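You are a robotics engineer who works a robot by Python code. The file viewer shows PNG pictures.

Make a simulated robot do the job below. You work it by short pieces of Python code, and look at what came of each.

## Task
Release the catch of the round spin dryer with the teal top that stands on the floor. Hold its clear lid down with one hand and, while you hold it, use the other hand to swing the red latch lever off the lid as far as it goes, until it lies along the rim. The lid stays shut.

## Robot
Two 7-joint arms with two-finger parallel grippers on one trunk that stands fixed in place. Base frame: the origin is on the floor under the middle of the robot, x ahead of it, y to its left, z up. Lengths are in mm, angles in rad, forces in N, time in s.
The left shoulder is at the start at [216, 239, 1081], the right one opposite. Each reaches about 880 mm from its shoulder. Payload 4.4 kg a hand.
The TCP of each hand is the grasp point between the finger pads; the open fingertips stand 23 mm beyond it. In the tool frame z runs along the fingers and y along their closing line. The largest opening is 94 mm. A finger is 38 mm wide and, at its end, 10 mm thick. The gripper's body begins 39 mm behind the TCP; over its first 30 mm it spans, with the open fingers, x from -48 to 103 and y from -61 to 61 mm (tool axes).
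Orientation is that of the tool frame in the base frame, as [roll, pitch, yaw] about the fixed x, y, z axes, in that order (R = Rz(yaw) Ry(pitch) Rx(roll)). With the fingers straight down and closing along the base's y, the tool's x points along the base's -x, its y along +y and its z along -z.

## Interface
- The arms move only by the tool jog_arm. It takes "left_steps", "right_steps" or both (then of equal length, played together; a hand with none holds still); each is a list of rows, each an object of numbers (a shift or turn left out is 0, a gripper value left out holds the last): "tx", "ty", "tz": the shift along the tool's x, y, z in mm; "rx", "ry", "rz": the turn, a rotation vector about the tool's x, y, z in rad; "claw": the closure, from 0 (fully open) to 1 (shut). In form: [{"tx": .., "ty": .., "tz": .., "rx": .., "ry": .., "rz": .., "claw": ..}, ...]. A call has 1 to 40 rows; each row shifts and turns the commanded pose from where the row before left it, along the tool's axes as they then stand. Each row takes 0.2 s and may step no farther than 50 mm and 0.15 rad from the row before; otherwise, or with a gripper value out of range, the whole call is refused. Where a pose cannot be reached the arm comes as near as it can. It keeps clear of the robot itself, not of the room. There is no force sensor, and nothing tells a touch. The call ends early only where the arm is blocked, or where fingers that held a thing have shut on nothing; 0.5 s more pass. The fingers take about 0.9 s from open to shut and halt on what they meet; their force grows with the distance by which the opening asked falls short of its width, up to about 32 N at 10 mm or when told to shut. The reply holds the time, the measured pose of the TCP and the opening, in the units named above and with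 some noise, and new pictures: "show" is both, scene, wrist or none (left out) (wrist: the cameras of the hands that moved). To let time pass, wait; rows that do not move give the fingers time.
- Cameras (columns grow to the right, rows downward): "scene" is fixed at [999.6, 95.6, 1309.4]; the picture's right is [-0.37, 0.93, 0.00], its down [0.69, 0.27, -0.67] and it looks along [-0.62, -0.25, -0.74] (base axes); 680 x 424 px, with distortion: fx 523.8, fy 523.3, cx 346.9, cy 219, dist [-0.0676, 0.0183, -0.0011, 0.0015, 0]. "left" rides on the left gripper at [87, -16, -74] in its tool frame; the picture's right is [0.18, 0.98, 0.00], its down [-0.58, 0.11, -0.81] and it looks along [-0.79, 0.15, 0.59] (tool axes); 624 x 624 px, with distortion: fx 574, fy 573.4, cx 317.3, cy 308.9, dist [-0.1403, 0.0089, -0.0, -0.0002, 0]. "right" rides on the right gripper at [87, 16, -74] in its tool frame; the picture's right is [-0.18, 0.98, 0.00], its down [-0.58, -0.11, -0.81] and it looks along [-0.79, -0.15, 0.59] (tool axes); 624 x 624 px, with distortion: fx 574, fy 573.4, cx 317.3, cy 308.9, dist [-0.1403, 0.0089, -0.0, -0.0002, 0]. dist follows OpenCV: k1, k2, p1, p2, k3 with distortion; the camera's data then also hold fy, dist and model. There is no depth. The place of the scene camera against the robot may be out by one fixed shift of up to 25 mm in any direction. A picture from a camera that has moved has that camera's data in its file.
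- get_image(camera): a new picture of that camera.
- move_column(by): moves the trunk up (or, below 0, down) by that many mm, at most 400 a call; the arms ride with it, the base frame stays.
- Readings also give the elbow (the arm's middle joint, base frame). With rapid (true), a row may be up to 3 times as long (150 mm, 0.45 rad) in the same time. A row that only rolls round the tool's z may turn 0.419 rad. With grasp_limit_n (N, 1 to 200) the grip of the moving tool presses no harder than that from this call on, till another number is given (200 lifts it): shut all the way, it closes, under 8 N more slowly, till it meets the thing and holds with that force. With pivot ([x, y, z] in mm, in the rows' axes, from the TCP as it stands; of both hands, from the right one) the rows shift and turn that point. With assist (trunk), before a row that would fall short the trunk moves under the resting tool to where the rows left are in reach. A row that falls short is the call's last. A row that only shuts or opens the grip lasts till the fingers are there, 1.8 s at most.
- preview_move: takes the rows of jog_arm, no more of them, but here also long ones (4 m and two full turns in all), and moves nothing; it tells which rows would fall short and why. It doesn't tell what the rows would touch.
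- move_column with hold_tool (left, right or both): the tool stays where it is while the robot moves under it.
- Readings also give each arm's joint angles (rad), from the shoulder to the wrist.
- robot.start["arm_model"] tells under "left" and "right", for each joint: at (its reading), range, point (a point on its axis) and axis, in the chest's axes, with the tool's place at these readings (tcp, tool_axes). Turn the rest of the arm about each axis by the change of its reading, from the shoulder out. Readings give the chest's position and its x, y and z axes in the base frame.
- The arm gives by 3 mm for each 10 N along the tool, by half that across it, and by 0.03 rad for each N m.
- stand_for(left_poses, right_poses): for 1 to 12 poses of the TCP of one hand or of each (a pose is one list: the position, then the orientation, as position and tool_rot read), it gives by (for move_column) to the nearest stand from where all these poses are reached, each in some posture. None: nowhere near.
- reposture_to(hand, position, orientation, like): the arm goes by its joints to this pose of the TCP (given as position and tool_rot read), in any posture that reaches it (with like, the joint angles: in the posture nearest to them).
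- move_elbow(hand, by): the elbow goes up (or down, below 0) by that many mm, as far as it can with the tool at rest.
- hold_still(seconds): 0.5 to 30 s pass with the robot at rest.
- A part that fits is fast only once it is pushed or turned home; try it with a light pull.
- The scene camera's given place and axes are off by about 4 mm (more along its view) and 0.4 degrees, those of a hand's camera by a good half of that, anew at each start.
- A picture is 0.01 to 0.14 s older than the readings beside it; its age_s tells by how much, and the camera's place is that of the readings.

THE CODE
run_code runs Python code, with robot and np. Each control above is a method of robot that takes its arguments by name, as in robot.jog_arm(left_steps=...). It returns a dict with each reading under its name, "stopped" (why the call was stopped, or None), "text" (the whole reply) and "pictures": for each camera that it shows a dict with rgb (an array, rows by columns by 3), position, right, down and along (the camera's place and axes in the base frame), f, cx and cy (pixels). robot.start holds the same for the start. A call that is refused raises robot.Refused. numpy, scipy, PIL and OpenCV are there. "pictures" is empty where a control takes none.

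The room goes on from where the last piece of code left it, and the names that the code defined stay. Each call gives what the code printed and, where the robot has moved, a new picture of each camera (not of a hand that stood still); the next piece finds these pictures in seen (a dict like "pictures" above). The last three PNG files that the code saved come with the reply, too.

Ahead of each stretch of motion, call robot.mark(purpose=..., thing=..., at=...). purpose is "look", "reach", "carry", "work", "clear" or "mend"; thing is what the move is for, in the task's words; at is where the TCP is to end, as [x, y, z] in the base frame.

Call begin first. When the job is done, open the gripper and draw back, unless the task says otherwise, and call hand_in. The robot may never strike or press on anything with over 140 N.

Request:
begin()

```text
The code runs in /workdir/runs/start0.
clock: 0.0
left_position: [541.2, 161.2, 894.8]
left_tool_rot: [-3.141, -0.003, -3.139]
left_finger_gap: 94.1
left_joint angles: [1.543, 1.206, -0.929, 2.358, 1.461, -1.674, 1.48]
left_elbow: [475.0, 506.4, 1024.7]
right_position: [509.4, -401.3, 929.6]
right_tool_rot: [3.141, -0.002, 3.141]
right_finger_gap: 94.1
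right_joint angles: [0.241, 1.515, 0.442, 2.295, -1.566, 1.703, -2.375]
right_elbow: [241.3, -614.4, 1045.7]
trunk travel left (down, up): [-95.0, 293.0]
chest position: [169.1, 0.2, 1087.5]
chest axes: [[0.8424, 0.0003, -0.5389], [-0.0004, 1.0, 0.0], [0.5389, 0.0002, 0.8424]]
at 0 s; pictures: scene, right, left
```

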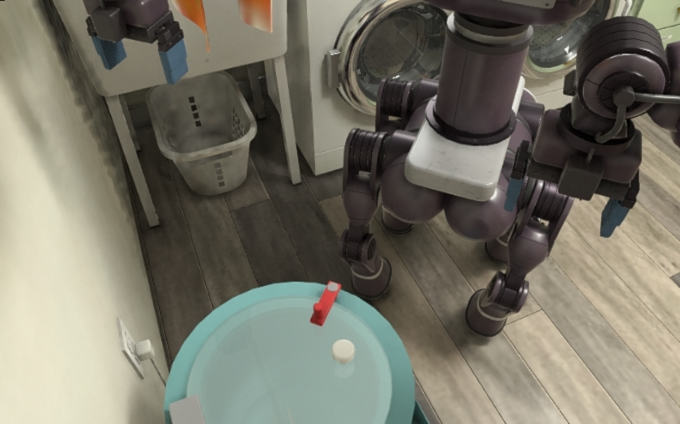

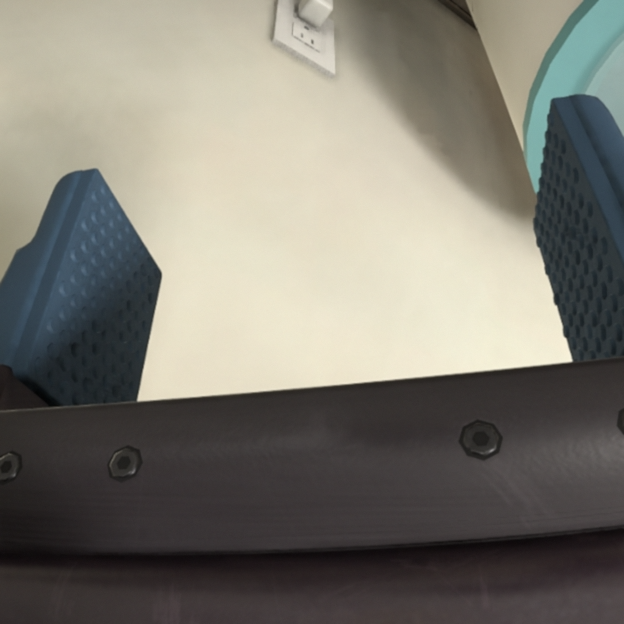

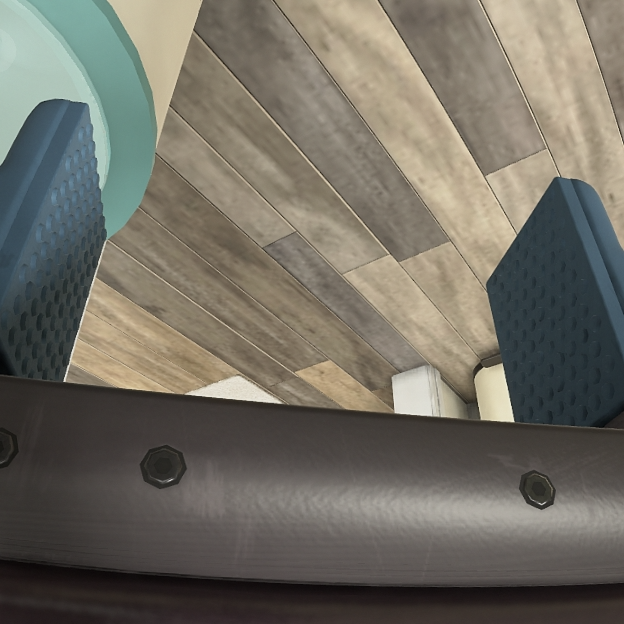

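```python
import numpy as np, cv2
from PIL import Image
S=robot.start
for k,v in S.items():
    if k not in('pictures','text'): print(k,v)
for c,p in S['pictures'].items():
    print(c,{k:v for k,v in p.items() if k!='rgb'})
im=S['pictures']['scene']['rgb']
Image.fromarray(im[250:424,140:460]).resize((1280,696),Image.LANCZOS).save('a.png')
Image.fromarray(im[270:380,290:380]).resize((900,1100),Image.BICUBIC).save('b.png')
```

```text
stopped None
clock 0.0
left_position [541.2, 161.2, 894.8]
left_tool_rot [-3.141, -0.003, -3.139]
left_finger_gap 94.1
left_joint angles [1.543, 1.206, -0.929, 2.358, 1.461, -1.674, 1.48]
left_elbow [475.0, 506.4, 1024.7]
right_position [509.4, -401.3, 929.6]
right_tool_rot [3.141, -0.002, 3.141]
right_finger_gap 94.1
right_joint angles [0.241, 1.515, 0.442, 2.295, -1.566, 1.703, -2.375]
right_elbow [241.3, -614.4, 1045.7]
trunk travel left (down, up) [-95.0, 293.0]
chest position [169.1, 0.2, 1087.5]
chest axes [[0.8424, 0.0003, -0.5389], [-0.0004, 1.0, 0.0], [0.5389, 0.0002, 0.8424]]
arm_model {'left': {'at': [1.54217, 1.20602, -0.92904, 2.35742, 1.46154, -1.67342, 1.48074], 'range': [[-1.15192, 2.96706], [-0.40143, 2.56563], [-2.56563, 2.56563], [0.03491, 2.51327], [-2.86234, 2.86234], [-2.00713, 2.00713], [-3.00197, 3.00197]], 'point': [[20.0, 170.8, 0.0], [41.8, 238.5, 20.3], [111.1, 323.5, 44.5], [293.2, 501.6, 114.0], [323.8, 394.5, 143.0], [328.7, 161.8, 174.8], [358.3, 161.7, 128.5]], 'axis': [[0.0, -0.9553, -0.2955], [0.0286, -0.2954, 0.9549], [-0.6166, -0.7571, -0.2157], [0.448, -0.1121, -0.887], [-0.0206, 0.9905, -0.1356], [-0.8396, -0.0908, -0.5355], [-0.5378, 0.0009, 0.8431]], 'slides': [False, False, False, False, False, False, False], 'tcp': [415.8, 161.6, 38.3], 'tool_axes': [[-0.8431, -0.001, -0.5378], [-0.0004, 1.0, -0.0012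], [0.5378, -0.0009, -0.8431]]}, 'right': {'at': [0.24051, 1.51564, 0.44192, 2.29546, -1.56539, 1.70292, -2.37539], 'range': [[-1.15192, 2.96706], [-0.40143, 2.56563], [-2.56563, 2.56563], [0.03491, 2.51327], [-2.86234, 2.86234], [-2.00713, 2.00713], [-3.00197, 3.00197]], 'point': [[20.0, -170.8, 0.0], [25.2, -244.6, 0.6], [34.5, -356.4, -4.5], [81.0, -616.2, 3.2], [158.1, -563.0, 70.0], [282.9, -401.5, 186.6], [312.5, -401.5, 140.2]], 'axis': [[0.0, -0.9553, 0.2955], [-0.9712, -0.0704, -0.2276], [0.0829, -0.9955, -0.0456], [-0.6173, -0.0872, 0.7819], [0.5309, 0.6873, 0.4958], [-0.584, 0.7206, -0.3737], [0.5388, -0.0002, -0.8424]], 'slides': [False, False, False, False, False, False, False], 'tcp': [370.2, -401.5, 50.1], 'tool_axes': [[-0.8424, 0.0001, -0.5388], [0.0002, 1.0, -0.0001], [0.5388, -0.0002, -0.8424]]}}
scene {'position': array([ 999.6,   95.6, 1309.4]), 'right': array([-0.3667,  0.9303,  0.    ]), 'down': array([ 0.6913,  0.2725, -0.6692]), 'along': array([-0.6226, -0.2454, -0.7431]), 'f': 523.8, 'cx': 346.9, 'cy': 219.0, 'fy': 523.3, 'dist': array([-0.0676,  0.0183, -0.0011,  0.0015,  0.    ]), 'model': 'radial', 'age_s': 0.024}
right {'position': array([ 422.6, -384.4, 1001.3]), 'right': array([ 1.820e-01,  9.833e-01, -1.000e-04]), 'down': array([ 0.5802, -0.1073,  0.8074]), 'along': array([ 0.7939, -0.147 , -0.5901]), 'f': 574.0, 'cx': 317.3, 'cy': 308.9, 'fy': 573.4, 'dist': array([-0.1403,  0.0089, -0.    , -0.0002,  0.    ]), 'model': 'radial', 'age_s': 0.023}
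left {'position': array([453.9, 145.7, 969. ]), 'right': array([-0.1857,  0.9826, -0.0011]), 'down': array([0.5816, 0.1109, 0.8058]), 'along': array([ 0.7919,  0.149 , -0.5921]), 'f': 574.0, 'cx': 317.3, 'cy': 308.9, 'fy': 573.4, 'dist': array([-0.1403,  0.0089, -0.    , -0.0002,  0.    ]), 'model': 'radial', 'age_s': 0.043}
at 0 s; pictures: a.png, b.png
```

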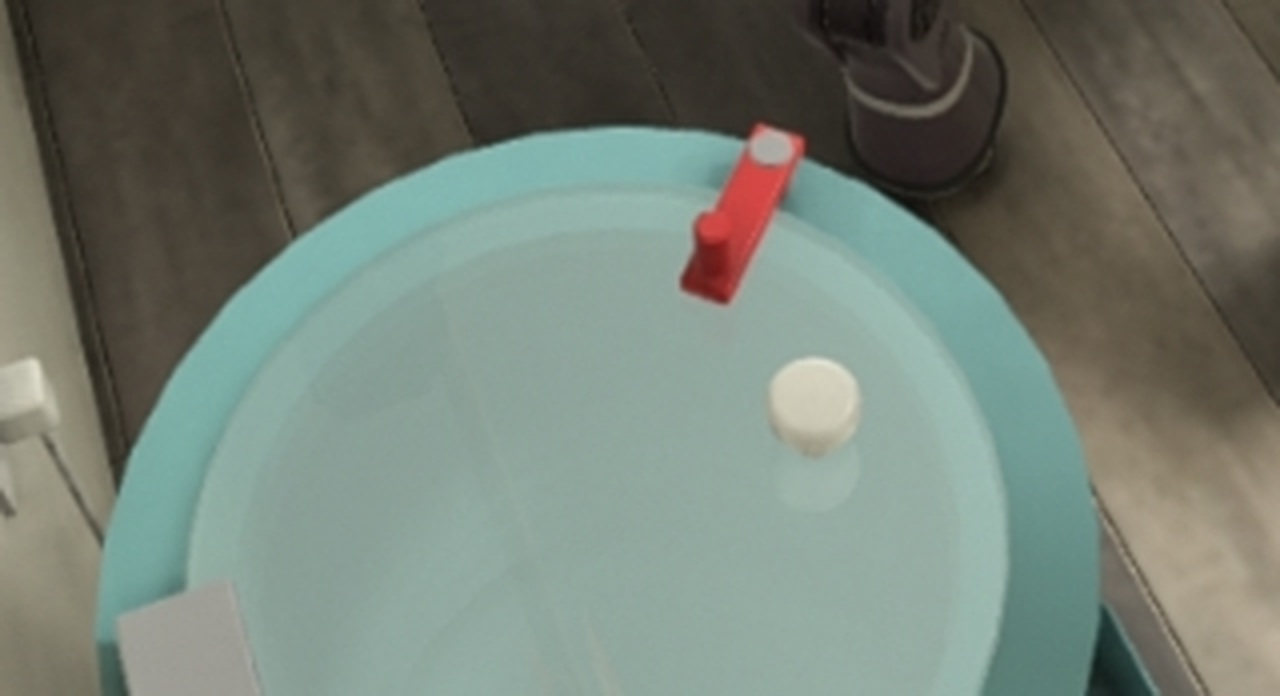

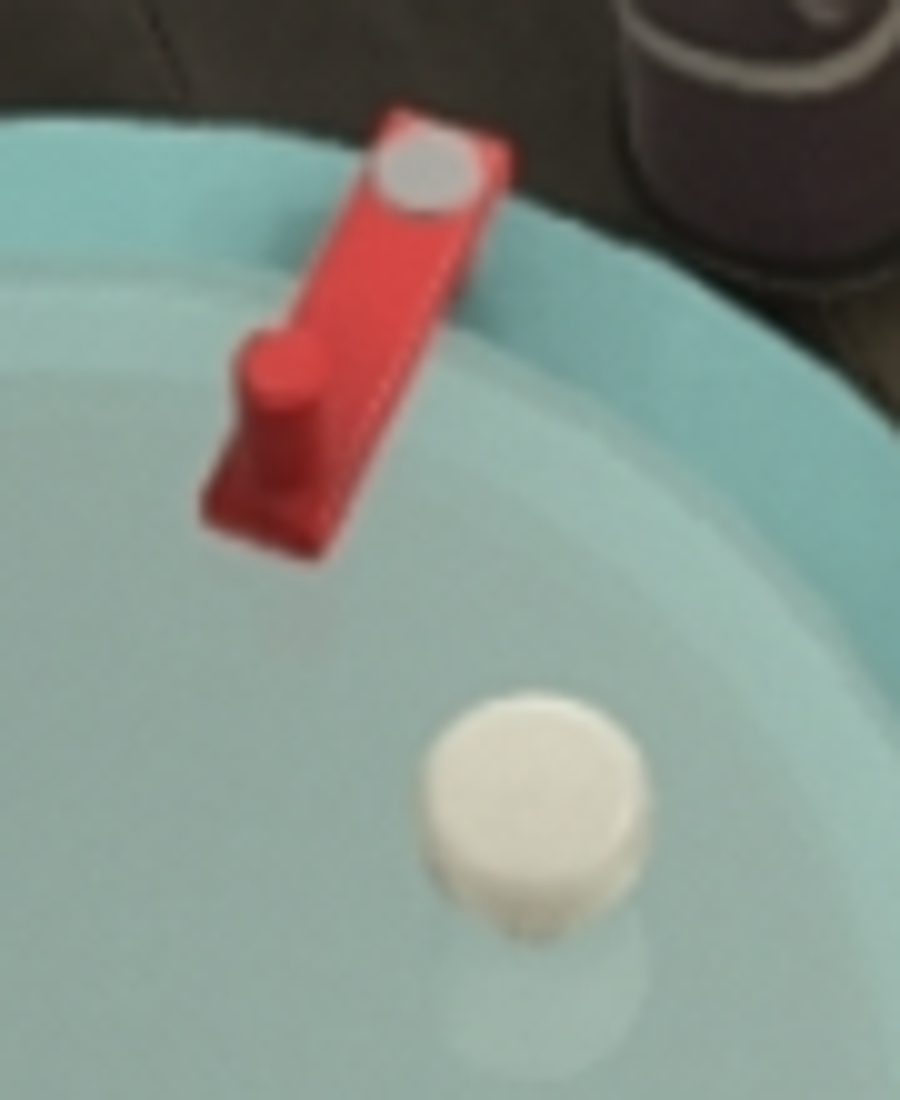

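```python
from scipy.spatial.transform import Rotation as Rot
from scipy.optimize import least_squares
def K(p): return np.array([[p['f'],0,p['cx']],[0,p['fy'],p['cy']],[0,0,1]])
def RC(p): return np.array([p['right'],p['down'],p['along']])
def ray(p,uv):
    uv=np.array(uv,float).reshape(-1,1,2)
    n=cv2.undistortPointsIter(uv,K(p),np.array(p['dist']),None,None,(3,100,1e-9)).reshape(-1,2)
    d=np.c_[n,np.ones(len(n))]@RC(p)
    return d/np.linalg.norm(d,axis=1)[:,None]
def onz(p,uv,z):
    d=ray(p,uv);o=np.array(p['position'])
    return o+d*((z-o[2])/d[:,2])[:,None]
def proj(p,X):
    X=(np.array(X,float).reshape(-1,3)-p['position'])@RC(p).T
    return cv2.projectPoints(X,np.zeros(3),np.zeros(3),K(p),np.array(p['dist']))[0].reshape(-1,2)
P0=S['pictures']
Image.fromarray(P0['left']['rgb'][0:280,0:220]).resize((880,1120),Image.BICUBIC).save('a.png')
Image.fromarray(P0['right']['rgb'][0:220,470:624]).resize((770,1100),Image.BICUBIC).save('b.png')
out=[]
E={}
for c in P0:
    a=P0[c]['rgb'].astype(float)
    a=cv2.GaussianBlur(a,(0,0),0.7)
    m=((a[...,1]-a[...,0]>16)&(a[...,1]>a[...,2]-8)&(a[...,1]>90)).astype(np.uint8)
    n,l,st,_=cv2.connectedComponentsWithStats(m)
    i=1+np.argmax(st[1:,4]); m=(l==i).astype(np.uint8)
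    ct=max(cv2.findContours(m,cv2.RETR_EXTERNAL,cv2.CHAIN_APPROX_NONE)[0],key=len)[:,0]
    E[c]=ct
    b=P0[c]['rgb'].copy(); b[ct[:,1],ct[:,0]]=[255,0,0]
    out.append(b[:424])
Image.fromarray(np.hstack(out)).save('c.png')
```

```text
at 0 s; pictures: a.png, b.png, c.png
```

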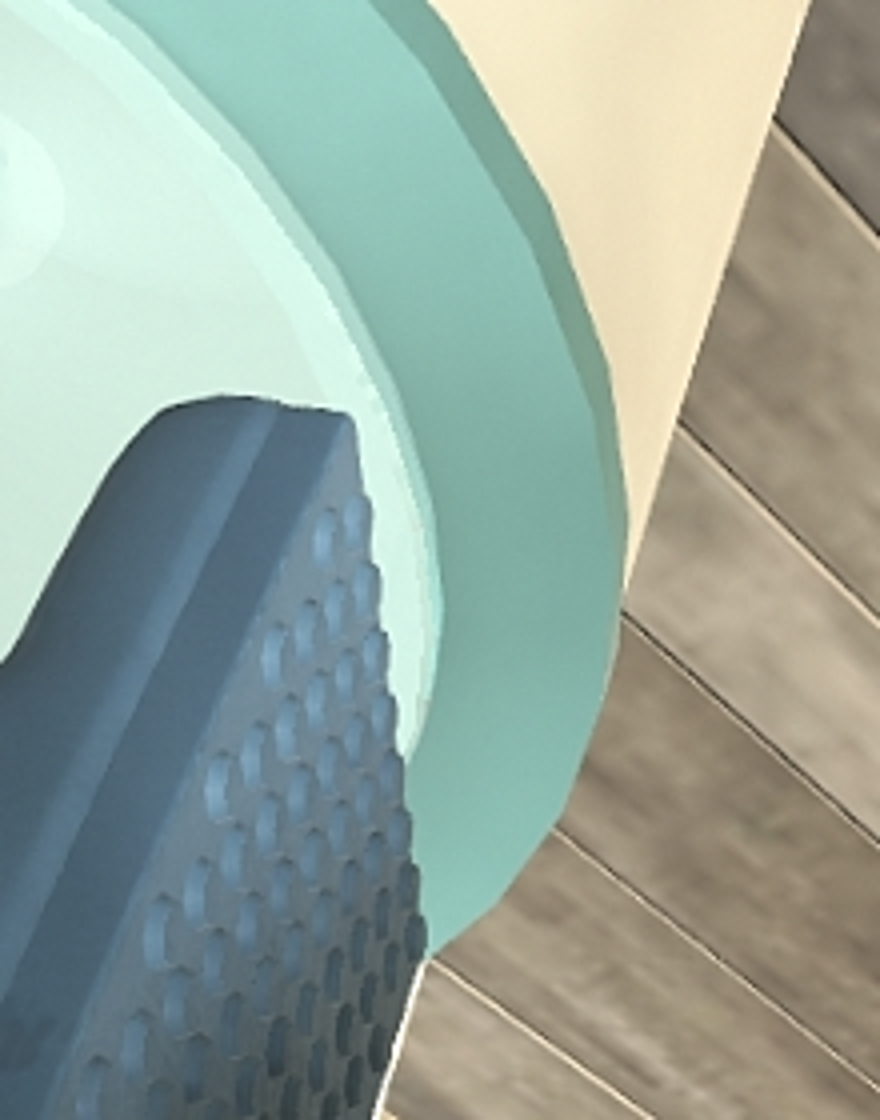

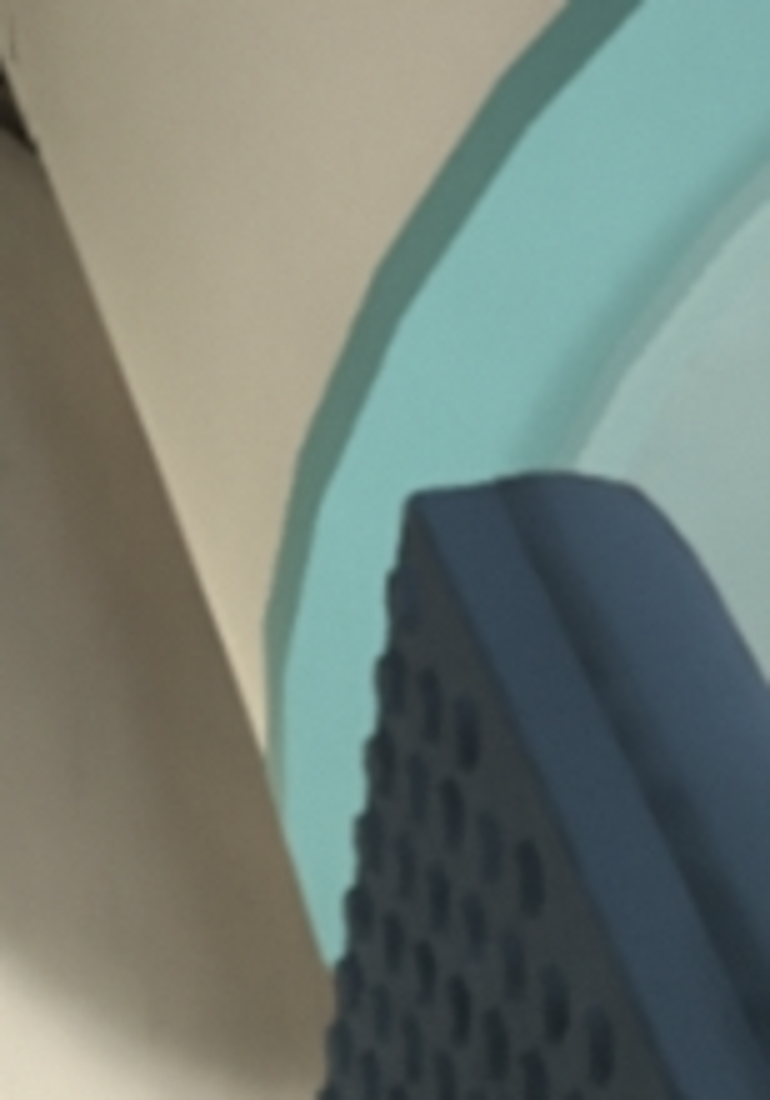

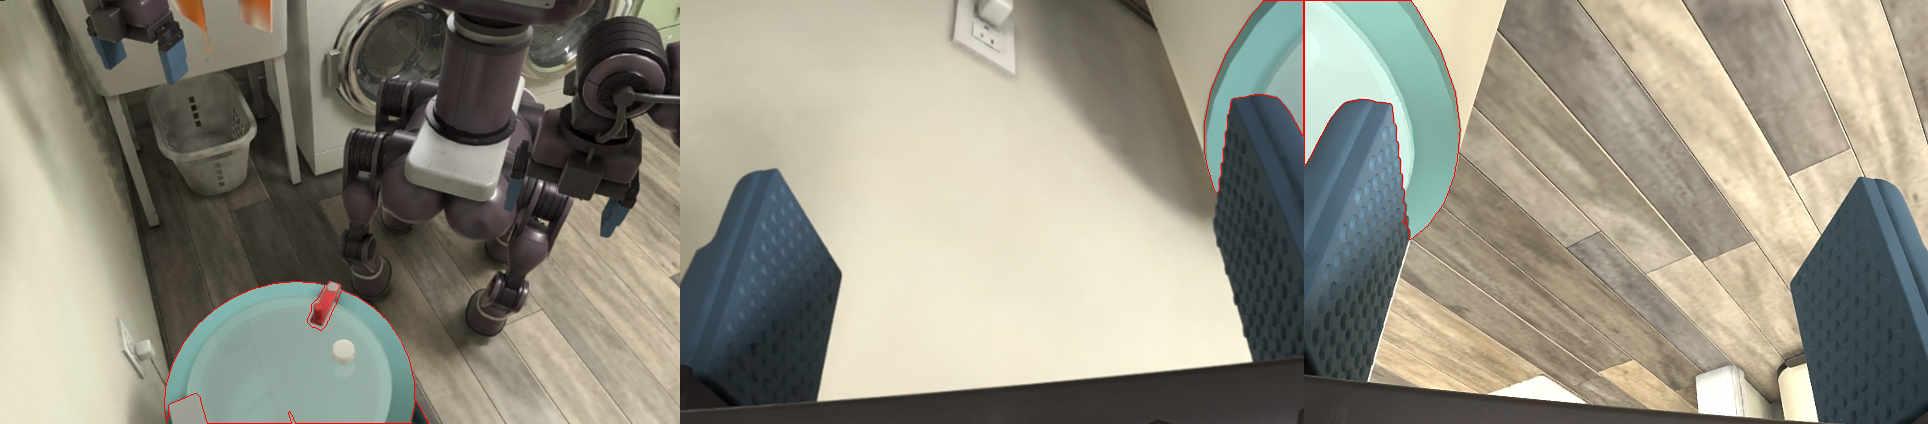

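```python
eL=(np.array([(372,2),(428,70),(480,160),(533,250),(592,410),(617,560),(608,690),(562,820),(498,902),(435,955)])+.5)/4-.5
eR=(np.array([(640,3),(530,125),(465,225),(402,320),(322,505),(285,675),(285,820),(322,950)])+.5)/5-.5+[470,0]
eS=(np.array([(97,630),(103,550),(125,465),(165,378),(230,300),(310,230),(395,178),(480,148),(570,129),(640,126),(715,133),(850,177),(930,222),(1000,293),(1050,368),(1085,460),(1100,560)])+.5)/4-.5+[140,250]
def res(x,w=0.15):
    r=[]
    for c,e in(('left',eL),('right',eR),('scene',eS)):
        p=dict(P0[c])
        if c=='scene': p['position']=p['position']+x[4:7]
        q=onz(p,e,x[2]); r+=list(np.linalg.norm(q[:,:2]-x[:2],axis=1)-x[3])
    return np.r_[r,x[4:7]*w]
for w in(1,.08,.01):
    s=least_squares(res,[700,-100,650,180,0,0,0],args=(w,));print(s.x.round(1),np.round(s.fun,1))
# gripper check in scene
def pose(r,h): return np.array(r[h+'_position']),Rot.from_euler('xyz',r[h+'_tool_rot']).as_matrix()
im=P0['scene']['rgb']
for h,box,fn in(('left',(480,120,660,260),'a.png'),('right',(60,0,220,110),'b.png')):
    t,R=pose(S,h)
    pts=[t+R@np.array([x,y,23]) for x in(-10,10) for y in(-57,-47,47,57)]
    uv=proj(P0['scene'],pts)
    b=np.array(Image.fromarray(im).crop(box).resize(((box[2]-box[0])*7,(box[3]-box[1])*7),Image.BICUBIC))
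    for u in uv: cv2.circle(b,tuple(((u+.5-box[:2])*7).astype(int)),3,(255,255,0),-1)
    Image.fromarray(b).save(fn)
```

```text
[734.3 -97.2 620.7 171.9  -1.5  -2.7   0. ] [-1.1 -0.6 -1.6 -0.7 -0.7 -0.3 -0.1  0.5  0.1  0.   1.6  1.7  0.5  1.
  0.1 -0.8 -1.6 -3.   0.7  0.8  1.1  1.9 -0.2 -0.7 -0.2 -1.3 -0.8 -0.8
 -0.7 -0.6  1.4  0.7  1.   1.1  1.8 -1.5 -2.7  0. ]
[729.2 -97.7 626.4 172.6  -9.2  -4.9   3.3] [-1.4 -0.6 -1.4 -0.3  0.   0.6  0.8  1.2  0.6  0.1  0.9  1.4  0.4  1.1
  0.5 -0.3 -1.  -2.5 -0.7 -0.2  0.4  1.6 -0.2 -0.4  0.3 -0.7 -0.1 -0.2
 -0.2 -0.5  1.2  0.1  0.  -0.3 -0.  -0.7 -0.4  0.3]
[728.3 -97.7 627.5 172.8  -9.8  -4.7   5. ] [-1.5 -0.7 -1.4 -0.3  0.1  0.7  0.9  1.2  0.5  0.   0.8  1.3  0.3  1.1
  0.6 -0.2 -1.  -2.5 -0.7 -0.3  0.4  1.6 -0.2 -0.4  0.3 -0.7 -0.1 -0.2
 -0.2 -0.5  1.2  0.1  0.  -0.3 -0.1 -0.1 -0.   0.1]
at 0 s; pictures: a.png, b.png
```

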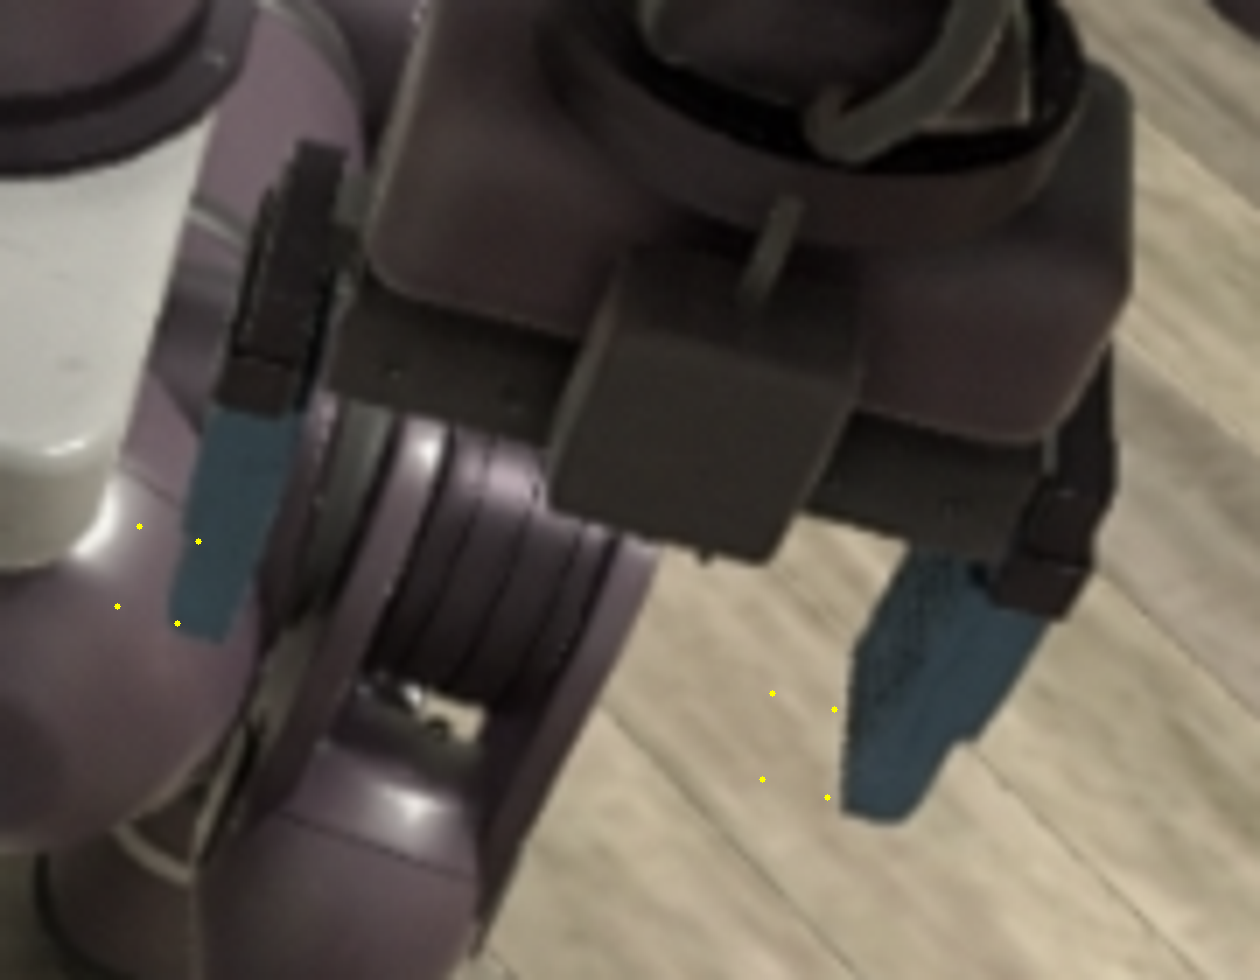

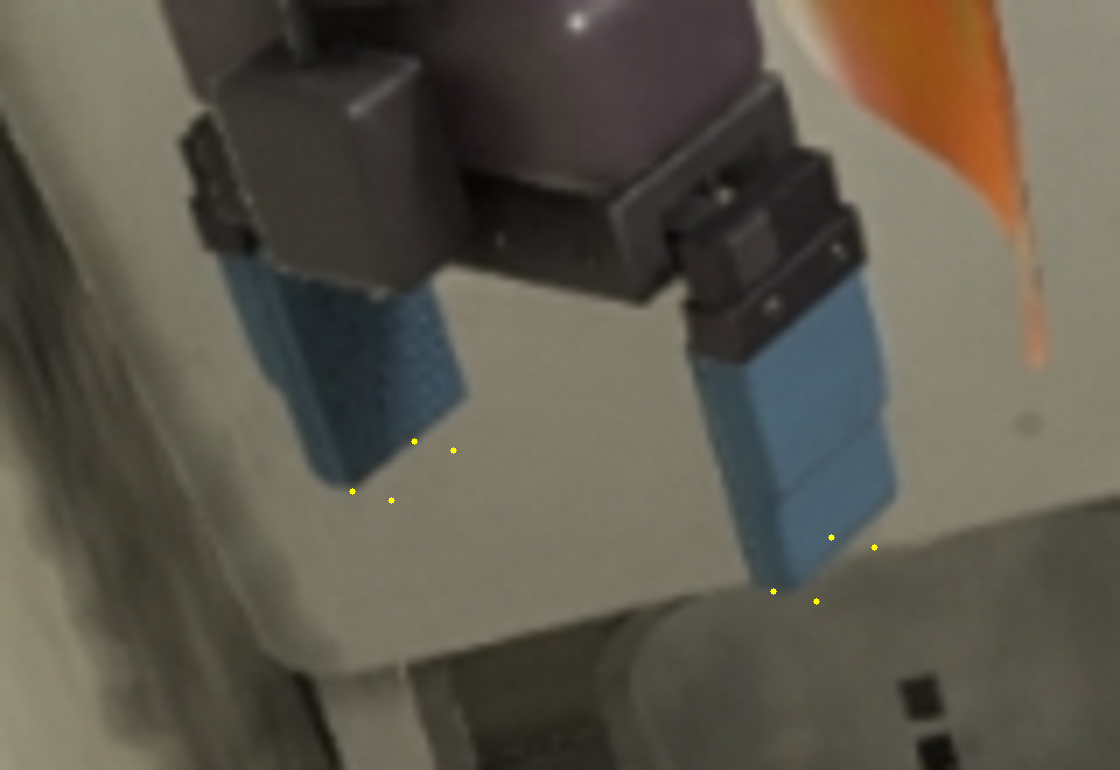

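```python
# fingertip corners in the tool frame from hand cams
for h,pts in(('left',[((88,104),-47),((106,238),-47),((558,178),47),((487,287),47)]),('right',[((97,169),-47),((161,274),-47),((552,99),47),((534,227),47)])):
    t,R=pose(S,h);p=P0[h];o=R.T@(p['position']-t)
    for uv,y in pts:
        d=R.T@ray(p,uv)[0]; print(h,(o+d*(y-o[1])/d[1]).round(1))
obs=[]
def sc(uv,box): return (np.array(uv)+.5)/7-.5+box
tL,RL=pose(S,'left');tR,RR=pose(S,'right')
w_=15.5
obs=[(tL+RL@[-w_,-47,23],sc((221,644),(480,120))),(tL+RL@[-w_,47,23],sc((843,812),(480,120))),(tL+RL@[w_,47,23],sc((853,655),(480,120))),
(tR+RR@[-w_,-47,23],sc((347,489),(60,0))),(tR+RR@[w_,-47,23],sc((467,395),(60,0))),(tR+RR@[-w_,47,23],sc((750,583),(60,0)))]
def scam(x):
    p=dict(P0['scene']);p['position']=p['position']+x[:3]
    Q=Rot.from_rotvec(x[3:6]/1000).as_matrix()
    for k in('right','down','along'):p[k]=Q@p[k]
    return p
def res(x):
    r=[];ps=scam(x[4:])
    for p,e in((P0['left'],eL),(P0['right'],eR),(ps,eS)):
        q=onz(p,e,x[2]); r+=list((np.linalg.norm(q[:,:2]-x[:2],axis=1)-x[3])/2)
    for X,uv in obs: r+=list((proj(ps,X)[0]-uv)/1.5)
    return np.r_[r,x[4:7]/15,x[7:]/5]
s=least_squares(res,[700,-100,650,180,0,0,0,0,0,0]);print(s.x.round(1),s.fun.round(1))
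PS=scam(s.x[4:]);C=s.x[:4]
f=lambda uv:(np.array(uv)+.5)/10-.5+[290,270]
for n,uv in dict(pivot=(428,168),pegtop=(283,365),pegbase=(288,470),c1=(395,105),c2=(515,145),c3=(200,500),c4=(322,540),knob=(535,785)).items():
    print(n,[onz(PS,f(uv),C[2]+dz)[0].round(1).tolist() for dz in(10,20,35,50)])
print('hinge',onz(PS,[(169.5,404),(198,395.5)],C[2]+15))
```

```text
left [ 19.3 -47.   19. ]
left [-18.3 -47.   18.7]
left [21.9 47.  14.8]
left [-14.5  47.   14.6]
right [ 14.5 -47.   27.8]
right [-23.3 -47.   27.7]
right [24.8 47.  14.3]
right [-7.4 47.  13.9]
[ 7.347e+02 -9.730e+01  6.191e+02  1.710e+02 -9.400e+00 -7.500e+00
 -1.220e+01  6.000e-01 -1.800e+00  1.400e+00] [-0.5 -0.2 -0.7 -0.2 -0.2  0.1  0.3  0.7  0.7  0.7  0.8  0.9  0.3  0.5
  0.1 -0.3 -0.6 -1.2 -0.7 -0.4  0.   0.7 -0.1 -0.1  0.2 -0.2  0.1  0.
  0.  -0.2  0.6 -0.1 -0.2 -0.5 -0.5  0.7 -0.3 -0.7 -0.7 -0.5  1.   1.
 -0.5 -1.   1.  -0.  -0.6 -0.6 -0.5 -0.8  0.1 -0.4  0.3]
pivot [[570.7, -102.1, 629.1], [577.0, -99.2, 639.1], [586.4, -94.9, 654.1], [595.8, -90.7, 669.1]]
pegtop [[611.5, -108.5, 629.1], [617.2, -105.6, 639.1], [625.7, -101.2, 654.1], [634.2, -96.7, 669.1]]
pegbase [[627.9, -100.5, 629.1], [633.3, -97.7, 639.1], [641.5, -93.5, 654.1], [649.6, -89.3, 669.1]]
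c1 [[561.6, -111.4, 629.1], [568.1, -108.4, 639.1], [577.7, -103.9, 654.1], [587.3, -99.4, 669.1]]
c2 [[561.8, -91.2, 629.1], [568.2, -88.5, 639.1], [577.8, -84.5, 654.1], [587.4, -80.5, 669.1]]
c3 [[637.4, -110.5, 629.1], [642.7, -107.5, 639.1], [650.6, -103.1, 654.1], [658.5, -98.6, 669.1]]
c4 [[636.9, -91.2, 629.1], [642.2, -88.5, 639.1], [650.1, -84.5, 654.1], [658.1, -80.5, 669.1]]
knob [[662.2, -47.6, 629.1], [667.1, -45.6, 639.1], [674.5, -42.6, 654.1], [681.8, -39.5, 669.1]]
hinge [[ 825.42076542 -227.03240394  634.08720002]
 [ 800.96504264 -198.43633006  634.08720002]]
at 0 s; pictures: none, as the robot has not moved
```

```python
print('wall base',onz(PS,[(143.5,250),(157,315),(167,365)],0).round(0))
def tri(obs):
    A=np.zeros((3,3));b=np.zeros(3)
    for p,uv in obs:
        d=ray(p,uv)[0];M=np.eye(3)-np.outer(d,d);A+=M;b+=M@p['position']
    X=np.linalg.solve(A,b)
    return X.round(1),[np.round(proj(p,X)[0]-uv,1).tolist() for p,uv in obs]
print('plug',tri([(PS,(143,350)),(P0['right'],(315,8))]))
R0=np.diag([-1.,1,-1])
def ori(yaw,tilt=0,roll=0):
    # yaw about base z; tilt>0: body leans toward the camera side (tool +x)
    return Rot.from_euler('z',yaw,degrees=True).as_matrix()@R0@Rot.from_euler('y',-tilt,degrees=True).as_matrix()@Rot.from_euler('x',roll,degrees=True).as_matrix()
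def rows_from(p,R,poses,claws=None):
    out=[]
    for i,(q,Q) in enumerate(poses):
        d=R.T@(q-p);r=Rot.from_matrix(R.T@Q).as_rotvec()
        row=dict(tx=d[0],ty=d[1],tz=d[2],rx=r[0],ry=r[1],rz=r[2]);row={k:float(v) for k,v in row.items()}
        if claws is not None and claws[i] is not None: row['claw']=float(claws[i])
        out.append(row);p,R=q,Q
    return out
def line(p,R,q,Q,n,ease=True):
    rv=Rot.from_matrix(R.T@Q).as_rotvec();o=[]
    for i in range(1,n+1):
        s=i/n
        if ease: s=0.5*s+0.5*(3*s*s-2*s**3)
        o.append((p+(np.array(q,float)-p)*s,R@Rot.from_rotvec(rv*s).as_matrix()))
    return o
print(ori(-90,20).round(2))
L=[(np.array([650,70,775.]),ori(-90,0)),(np.array([750,10,690.]),ori(-90,20)),(np.array([750,10,655.]),ori(-90,20))]
r=robot.preview_move(left_steps=rows_from(tL,RL,L));print(r['text'])
for y0,y1,e in((60,-30,[577,-153,672.]),(0,90,[577,-41,672.]),(60,60,[577,-41,672.]),(60,60,[577,-153,672.])):
    Rr=[(np.array([570,-235,780.]),ori(60)),(np.array([633,-97,720.]),ori(y0)),(np.array([633,-97,672.]),ori(y0)),(np.array(e),ori(y1))]
    r=robot.preview_move(right_steps=rows_from(tR,RR,Rr));print(r['text'])
print({k:v for k,v in r.items() if k!='text'})
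```

```text
wall base [[ 271. -895.    0.]
 [ 457. -713.    0.]
 [ 578. -596.    0.]]
plug (array([ 698.1, -439.5,  406.8]), [[1.3, -0.0], [-1.5, 1.6]])
[[-0.    1.    0.  ]
 [ 0.94  0.   -0.34]
 [-0.34  0.   -0.94]]
every row is in reach
every row is in reach
every row is in reach
every row is in reach
every row is in reach
{'stopped': None, 'every row is in reach': '', 'pictures': {}}
at 3 s; pictures: scene
```

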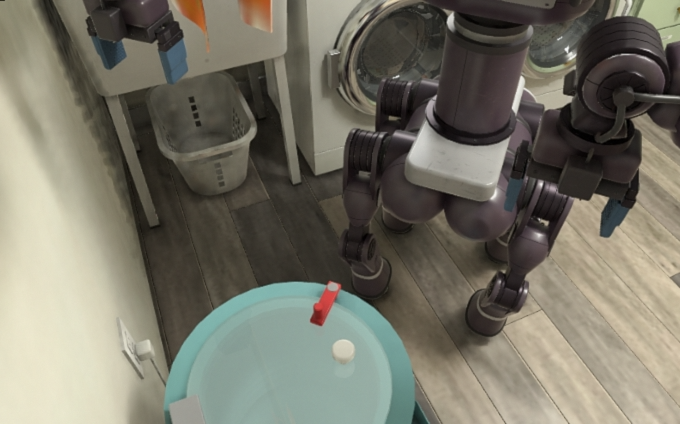

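```python
AM=S['arm_model']
def fk(h,q,r):
    m=AM[h];Rm=np.eye(3);tm=np.zeros(3);pts=[]
    for i in range(7):
        a=np.array(m['axis'][i]);p=np.array(m['point'][i]);pts.append(Rm@p+tm)
        Q=Rot.from_rotvec(a/np.linalg.norm(a)*(q[i]-m['at'][i])).as_matrix()
        tm=Rm@(p-Q@p)+tm;Rm=Rm@Q
    Cc=np.array(r['chest axes']).T;c=np.array(r['chest position'])
    return Cc@(Rm@m['tcp']+tm)+c,Cc@Rm@np.array(m['tool_axes']).T,np.array(pts)@Cc.T+c
def track(h,poses,r):
    q=np.array(r[h+'_joint angles']);o=[]
    for p,R in poses:
        q0=q.copy()
        def e(q):
            a,A,_=fk(h,q,r);return np.r_[a-p,300*Rot.from_matrix(A@R.T).as_rotvec(),(q-q0)*3]
        q=least_squares(e,q0).x;o.append(q)
    return o
def chain(p,R,keys,n=6):
    o=[]
    for q,Q in keys: o+=line(p,R,q,Q,n);p,R=np.array(q,float),Q
    return o
def handcam(h,t,R):
    t0,R_0=pose(S,h);p=dict(P0[h]);T=R@R_0.T
    p['position']=np.array(t)+T@(p['position']-t0)
    for k in('right','down','along'):p[k]=T@p[k]
    return p
KL=[([685,45,745],ori(-105,10)),([738,0,690],ori(-110,15)),([738,0,655],ori(-110,15))]
KR=[([572,-175,760],ori(40)),([633,-97,715],ori(40)),([633,-97,672],ori(40)),([577,-153,672],ori(-50))]
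for h,t,R,KK in(('left',tL,RL,KL),('right',tR,RR,KR)):
    for q in track(h,chain(t,R,KK),S)[5::6]: print(h,q.round(2),fk(h,q,S)[2][3].round(0))
    print(proj(handcam(h,*KK[0]),[[577,-98,639],[633,-97,669],[633,-97,639],[675,-42,654]]).round(0))
```

```text
left [ 1.6   0.8  -1.2   1.65  1.33 -1.32 -0.66] [539. 380. 955.]
left [ 1.6   0.6  -1.2   1.26  1.39 -1.23 -0.97] [549. 310. 924.]
left [ 1.57  0.56 -1.21  1.18  1.38 -1.18 -1.01] [543. 299. 908.]
[[141. 237.]
 [238. 284.]
 [244. 233.]
 [315. 187.]]
right [ 1.06  0.94 -0.68  2.14 -2.13  1.77 -2.67] [ 413. -479.  869.]
right [ 1.2   0.71 -0.8   1.83 -2.23  1.73 -2.72] [ 460. -396.  843.]
right [ 1.17  0.69 -0.84  1.76 -2.28  1.64 -2.76] [ 450. -392.  830.]
right [ 0.81  0.56 -0.46  1.96 -2.56  1.88 -1.44] [ 336. -390.  755.]
[[479. 109.]
 [405. 249.]
 [399. 200.]
 [439. 309.]]
at 3 s; pictures: none, as the robot has not moved
```

```python
cmd={'left':(tL,RL),'right':(tR,RR)}
def go(left=None,right=None,lc=None,rc=None,**kw):
    a={}
    if left: a['left_steps']=rows_from(*cmd['left'],left,lc)
    if right: a['right_steps']=rows_from(*cmd['right'],right,rc)
    r=robot.jog_arm(**a,**kw)
    if left: cmd['left']=left[-1]
    if right: cmd['right']=right[-1]
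    print(r['text'])
    for h in cmd:
        t,R=pose(r,h);print(h,'err',(t-cmd[h][0]).round(1),Rot.from_matrix(R@cmd[h][1].T).as_rotvec().round(3))
    return r
robot.mark(purpose='reach',thing='clear lid (left hand) and red latch lever (right hand)',at=[738,0,655])
r1=go(line(tL,RL,*KL[0],16),line(tR,RR,*KR[0],16))
```

```text
clock: 6.3
left_position: [685.4, 44.7, 745.5]
left_tool_rot: [3.136, 0.176, 1.299]
left_finger_gap: 94.1
left_joint angles: [1.593, 0.803, -1.194, 1.658, 1.319, -1.323, -0.661]
left_elbow: [537.6, 379.9, 952.3]
right_position: [572.3, -174.2, 759.7]
right_tool_rot: [-3.138, -0.001, -2.444]
right_finger_gap: 94.1
right_joint angles: [1.147, 1.016, -0.806, 2.147, -2.072, 1.681, -2.613]
right_elbow: [428.7, -489.3, 900.4]
left joints allow a turn about the tool's z of: [2.269, -4.189]
right joints allow a turn about the tool's z of: [5.76, -0.524]
trunk travel left (down, up): [-95.0, 293.0]
chest position: [168.3, -0.4, 1086.9]
chest axes: [[0.8435, 0.0001, -0.5372], [0.0, 1.0, 0.0001], [0.5372, -0.0001, 0.8435]]
left err [ 0.4 -0.3  0.5] [-0.003 -0.005 -0.009]
right err [ 0.3  0.8 -0.3] [-0.003 -0.002 -0.001]
at 6 s; pictures: scene, right, left
```

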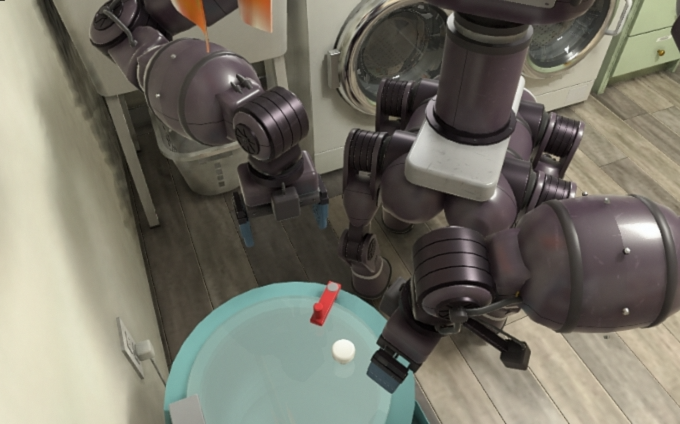

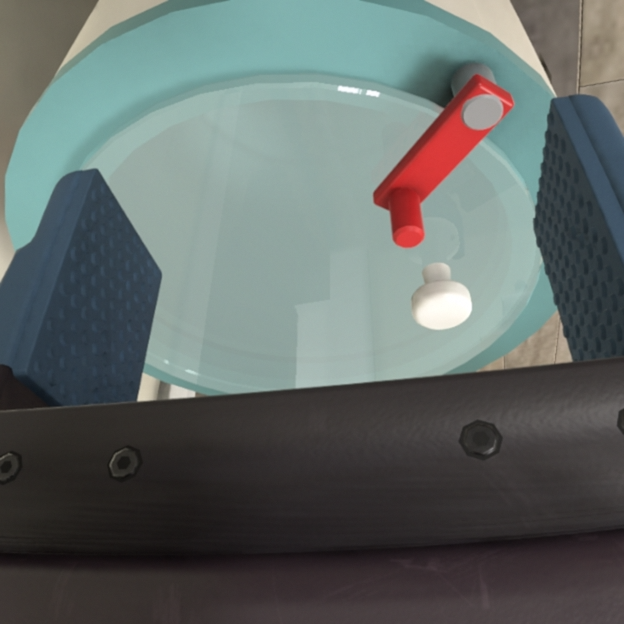

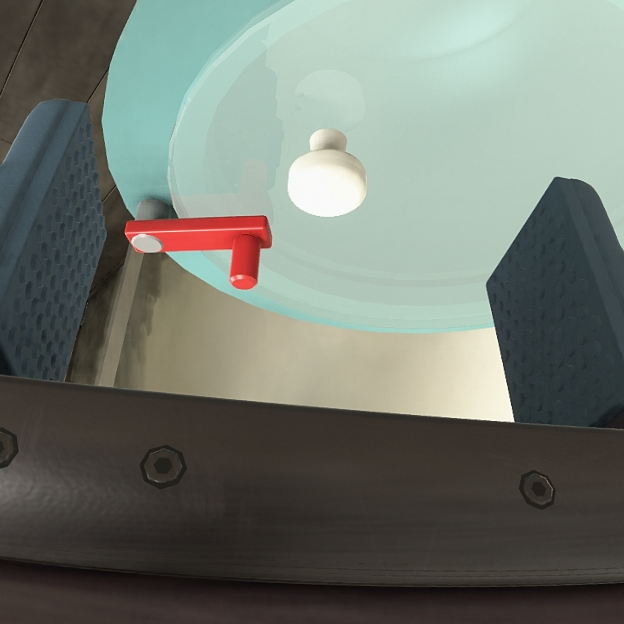

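```python
P1=dict(seen)
def crop(p,box,k,fn): Image.fromarray(p['rgb']).crop(box).resize(((box[2]-box[0])*k,(box[3]-box[1])*k),Image.BICUBIC).save(fn)
crop(P1['right'],(350,40,550,340),5,'a.png')
crop(P1['left'],(100,110,380,300),5,'b.png')
```

```text
at 6 s; pictures: a.png, b.png
```

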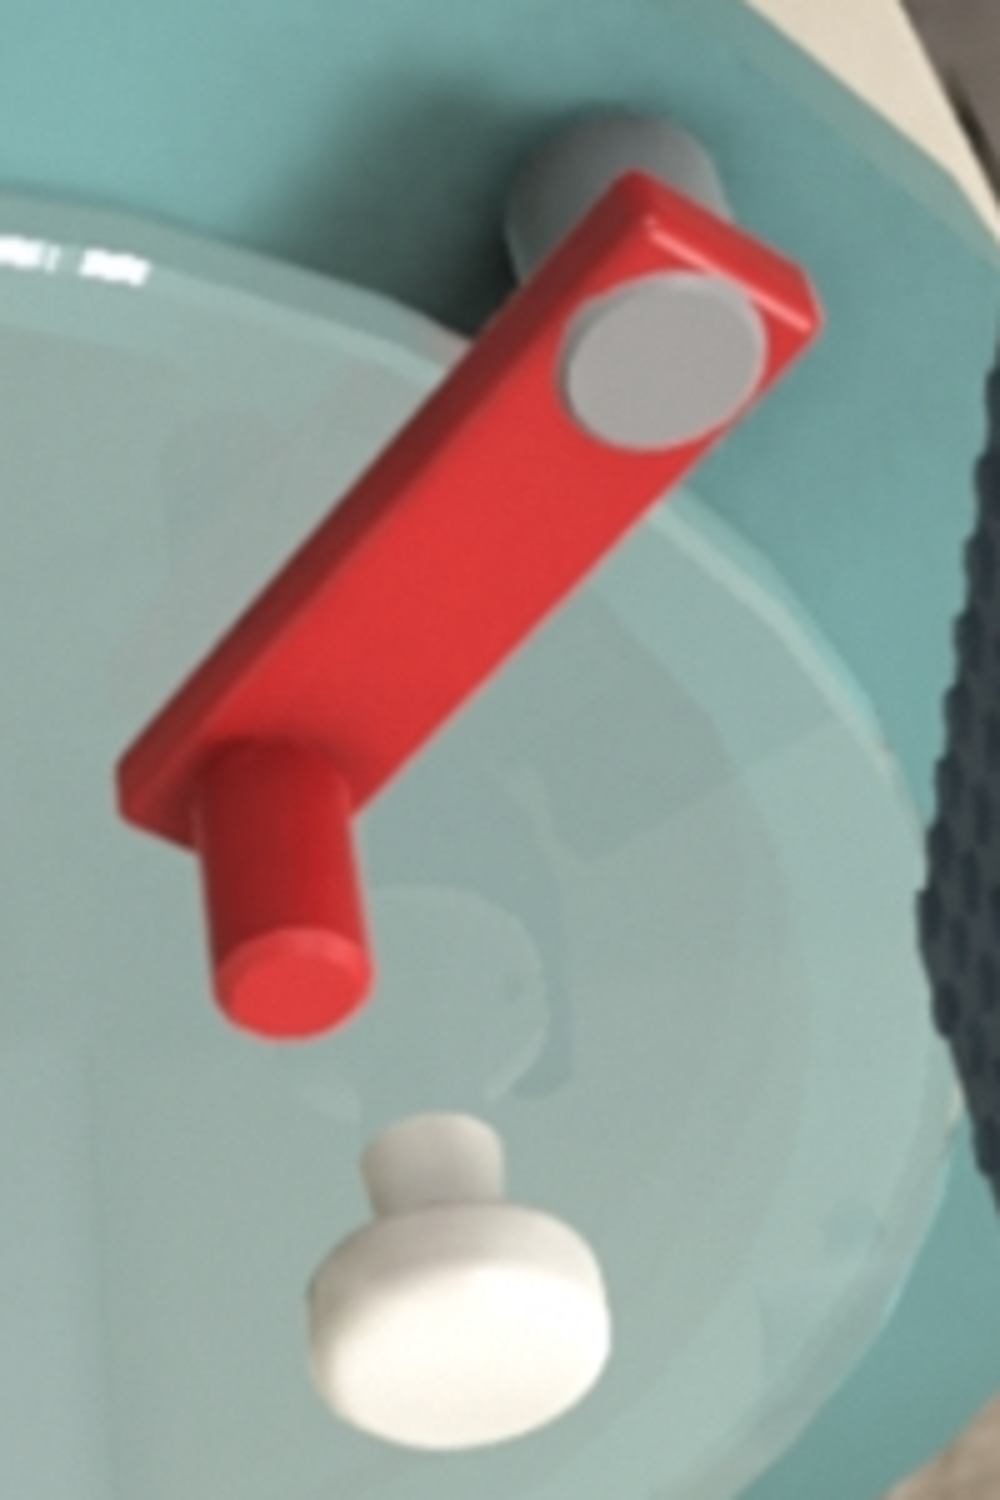

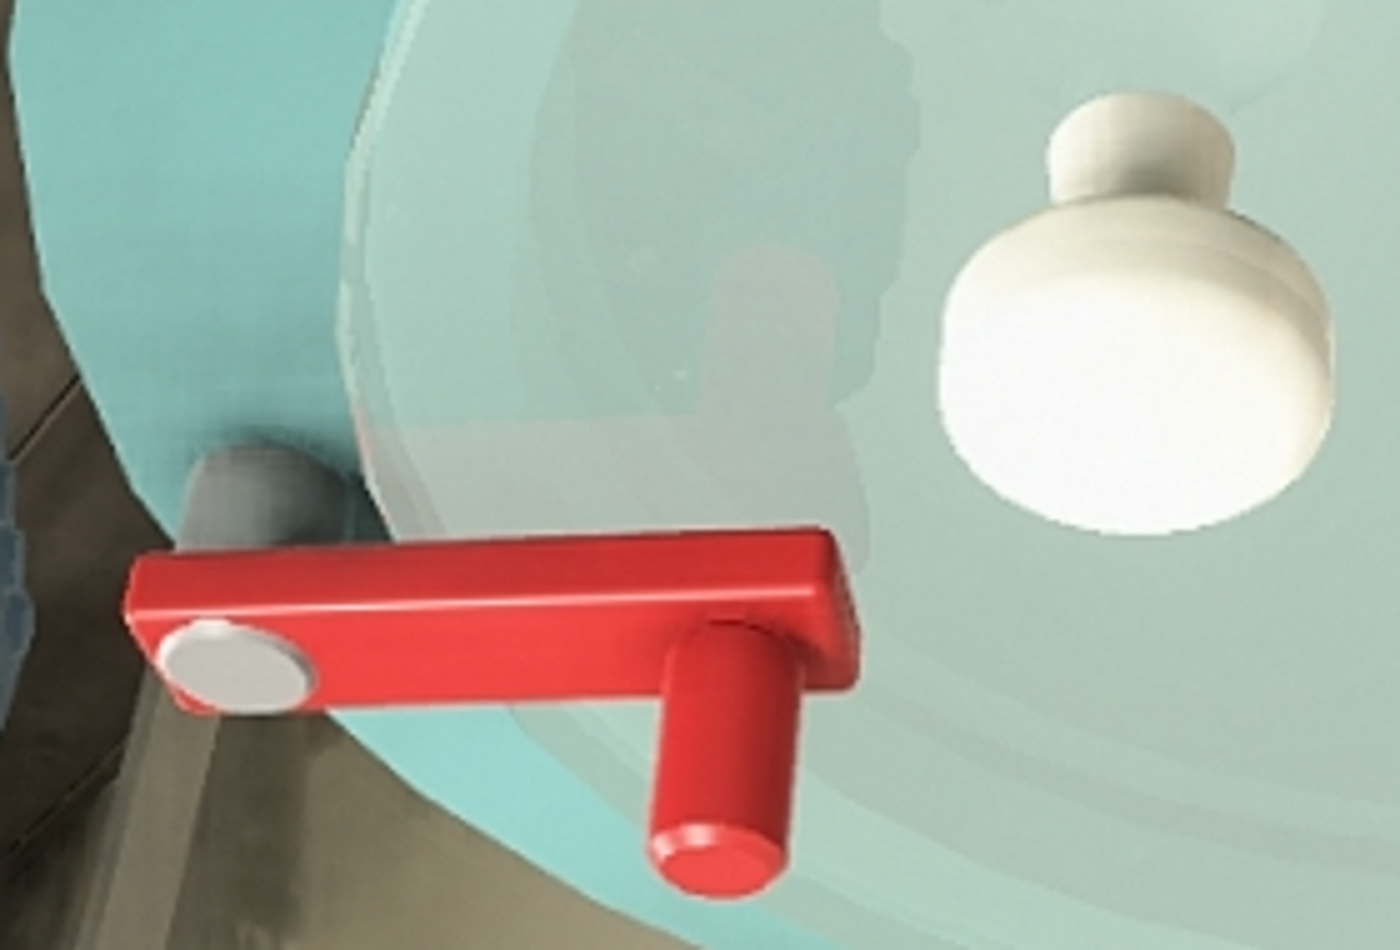

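```python
fr=lambda uv:(np.array(uv)+.5)/5-.5+[350,40]
fl=lambda uv:(np.array(uv)+.5)/5-.5+[100,110]
pr,pl=P1['right'],P1['left']
T={}
for n,a,b,c in(('pivot',(665,363),(236,669),(428,168)),('pegtop',(293,992),(718,869),(283,365)),('pegbase',(270,798),(735,661),None),('knobbase',(432,1163),(1141,156),None),('knobtop',(462,1352),(1137,405),(535,785))):
    T[n]=tri([(pr,fr(a)),(pl,fl(b))])
    print(n,T[n], tri([(pr,fr(a)),(pl,fl(b)),(PS,f(c))]) if c else '')
# knob stem base circle
kb_r=fr([(362,1160),(380,1133),(410,1117),(445,1112),(478,1120),(500,1142)]);kb_l=fl([(1048,150),(1065,118),(1100,97),(1140,91),(1185,99),(1220,122),(1235,150)])
def circ(obs,x0):
    s=least_squares(lambda x:np.concatenate([np.linalg.norm(onz(p,e,x[2])[:,:2]-x[:2],axis=1)-x[3] for p,e in obs]),x0);return s.x.round(1),s.fun.round(1)
print(circ([(pr,kb_r),(pl,kb_l)],[675,-42,630,7]))
print('post',circ([(pr,fr([(505,210),(530,155),(575,120),(630,108),(680,125),(712,160)])),(pl,fl([(190,480),(215,452),(260,440),(310,455),(345,485)]))],[578,-98,620,11]))
print('rim',circ([(pr,[(6,180),(22,128),(56,77),(110,31),(425,1),(490,36),(539,77)]),(pl,[(134,2),(118,42),(108,82),(102,120),(108,168),(126,208),(183,269),(245,302),(330,326),(400,332),(460,331)])],[732,-97,620,172]))
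print('lever corners',onz(pr,fr([(648,218),(820,325),(122,815)]),T['pivot'][0][2]-1.5).round(1),onz(pl,fl([(126,616),(822,592),(858,688),(186,713)]),T['pivot'][0][2]-1.5).round(1))
```

```text
pivot (array([578. , -98.3, 640.9]), [[-4.3, 2.2], [-3.3, -1.0]]) (array([578. , -98.5, 640.9]), [[-4.6, 2.0], [-3.2, -0.8], [0.1, 0.0]])
pegtop (array([632.1, -98.3, 665.7]), [[-4.8, 3.7], [-4.4, -2.6]]) (array([632.2, -98. , 665.6]), [[-4.4, 4.0], [-4.3, -3.0], [-0.2, -0.1]])
pegbase (array([632. , -98. , 641.4]), [[-4.2, 3.2], [-4.0, -2.2]]) 
knobbase (array([677.7, -41. , 627.4]), [[-3.6, 2.8], [-4.9, -3.1]]) 
knobtop (array([677.5, -41.3, 654.2]), [[-4.2, 3.5], [-5.8, -3.9]]) (array([676.5, -41.9, 654.9]), [[-3.7, 3.2], [-8.2, -1.6], [-0.1, 1.1]])
(array([677.4, -42.5, 628.2,   9.1]), array([-3.1, -0.7,  1.1,  2.2,  2.6,  2.3, -3.2, -2.5, -1.4, -0.4,  0.5,
        1.1,  1.4]))
post (array([577.9, -98.4, 617.5,   8.8]), array([-1.3, -0.7,  0.2,  1. ,  1.3,  1.6, -1.7, -2.1, -0.2,  0.6,  1.4]))
rim (array([730.6, -99.5, 617.8, 169.5]), array([-3.8, -3.1, -1.1,  1.3,  5.6,  4. ,  2.9,  1.8, -0.6, -2.4, -2.3,
       -2.4, -2.7, -1.9, -1.8,  0.5,  1.2,  4.6]))
lever corners [[ 567.7 -106.5  639.4]
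 [ 567.8  -88.5  639.4]
 [ 639.4 -106.7  639.4]] [[ 570.1  -90.9  639.4]
 [ 644.2  -91.2  639.4]
 [ 645.1 -109.2  639.4]
 [ 569.6 -110.   639.4]]
at 6 s; pictures: none, as the robot has not moved
```

```python
cs={'left':[(88,104),(106,238),(558,178),(487,287)],'right':[(97,169),(161,274),(552,99),(534,227)]}
rowsI=[]
for h in cs:
    rowsI.append(np.hstack([np.array(Image.fromarray(np.clip(P1[h]['rgb']*1.4,0,255).astype(np.uint8)).crop((u-20,v-20,u+20,v+20)).resize((400,400),Image.BICUBIC)) for u,v in cs[h]]))
Image.fromarray(np.vstack(rowsI)).save('a.png')
crop(P1['scene'],(220,170,430,400),6,'b.png')
```

```text
at 6 s; pictures: a.png, b.png
```

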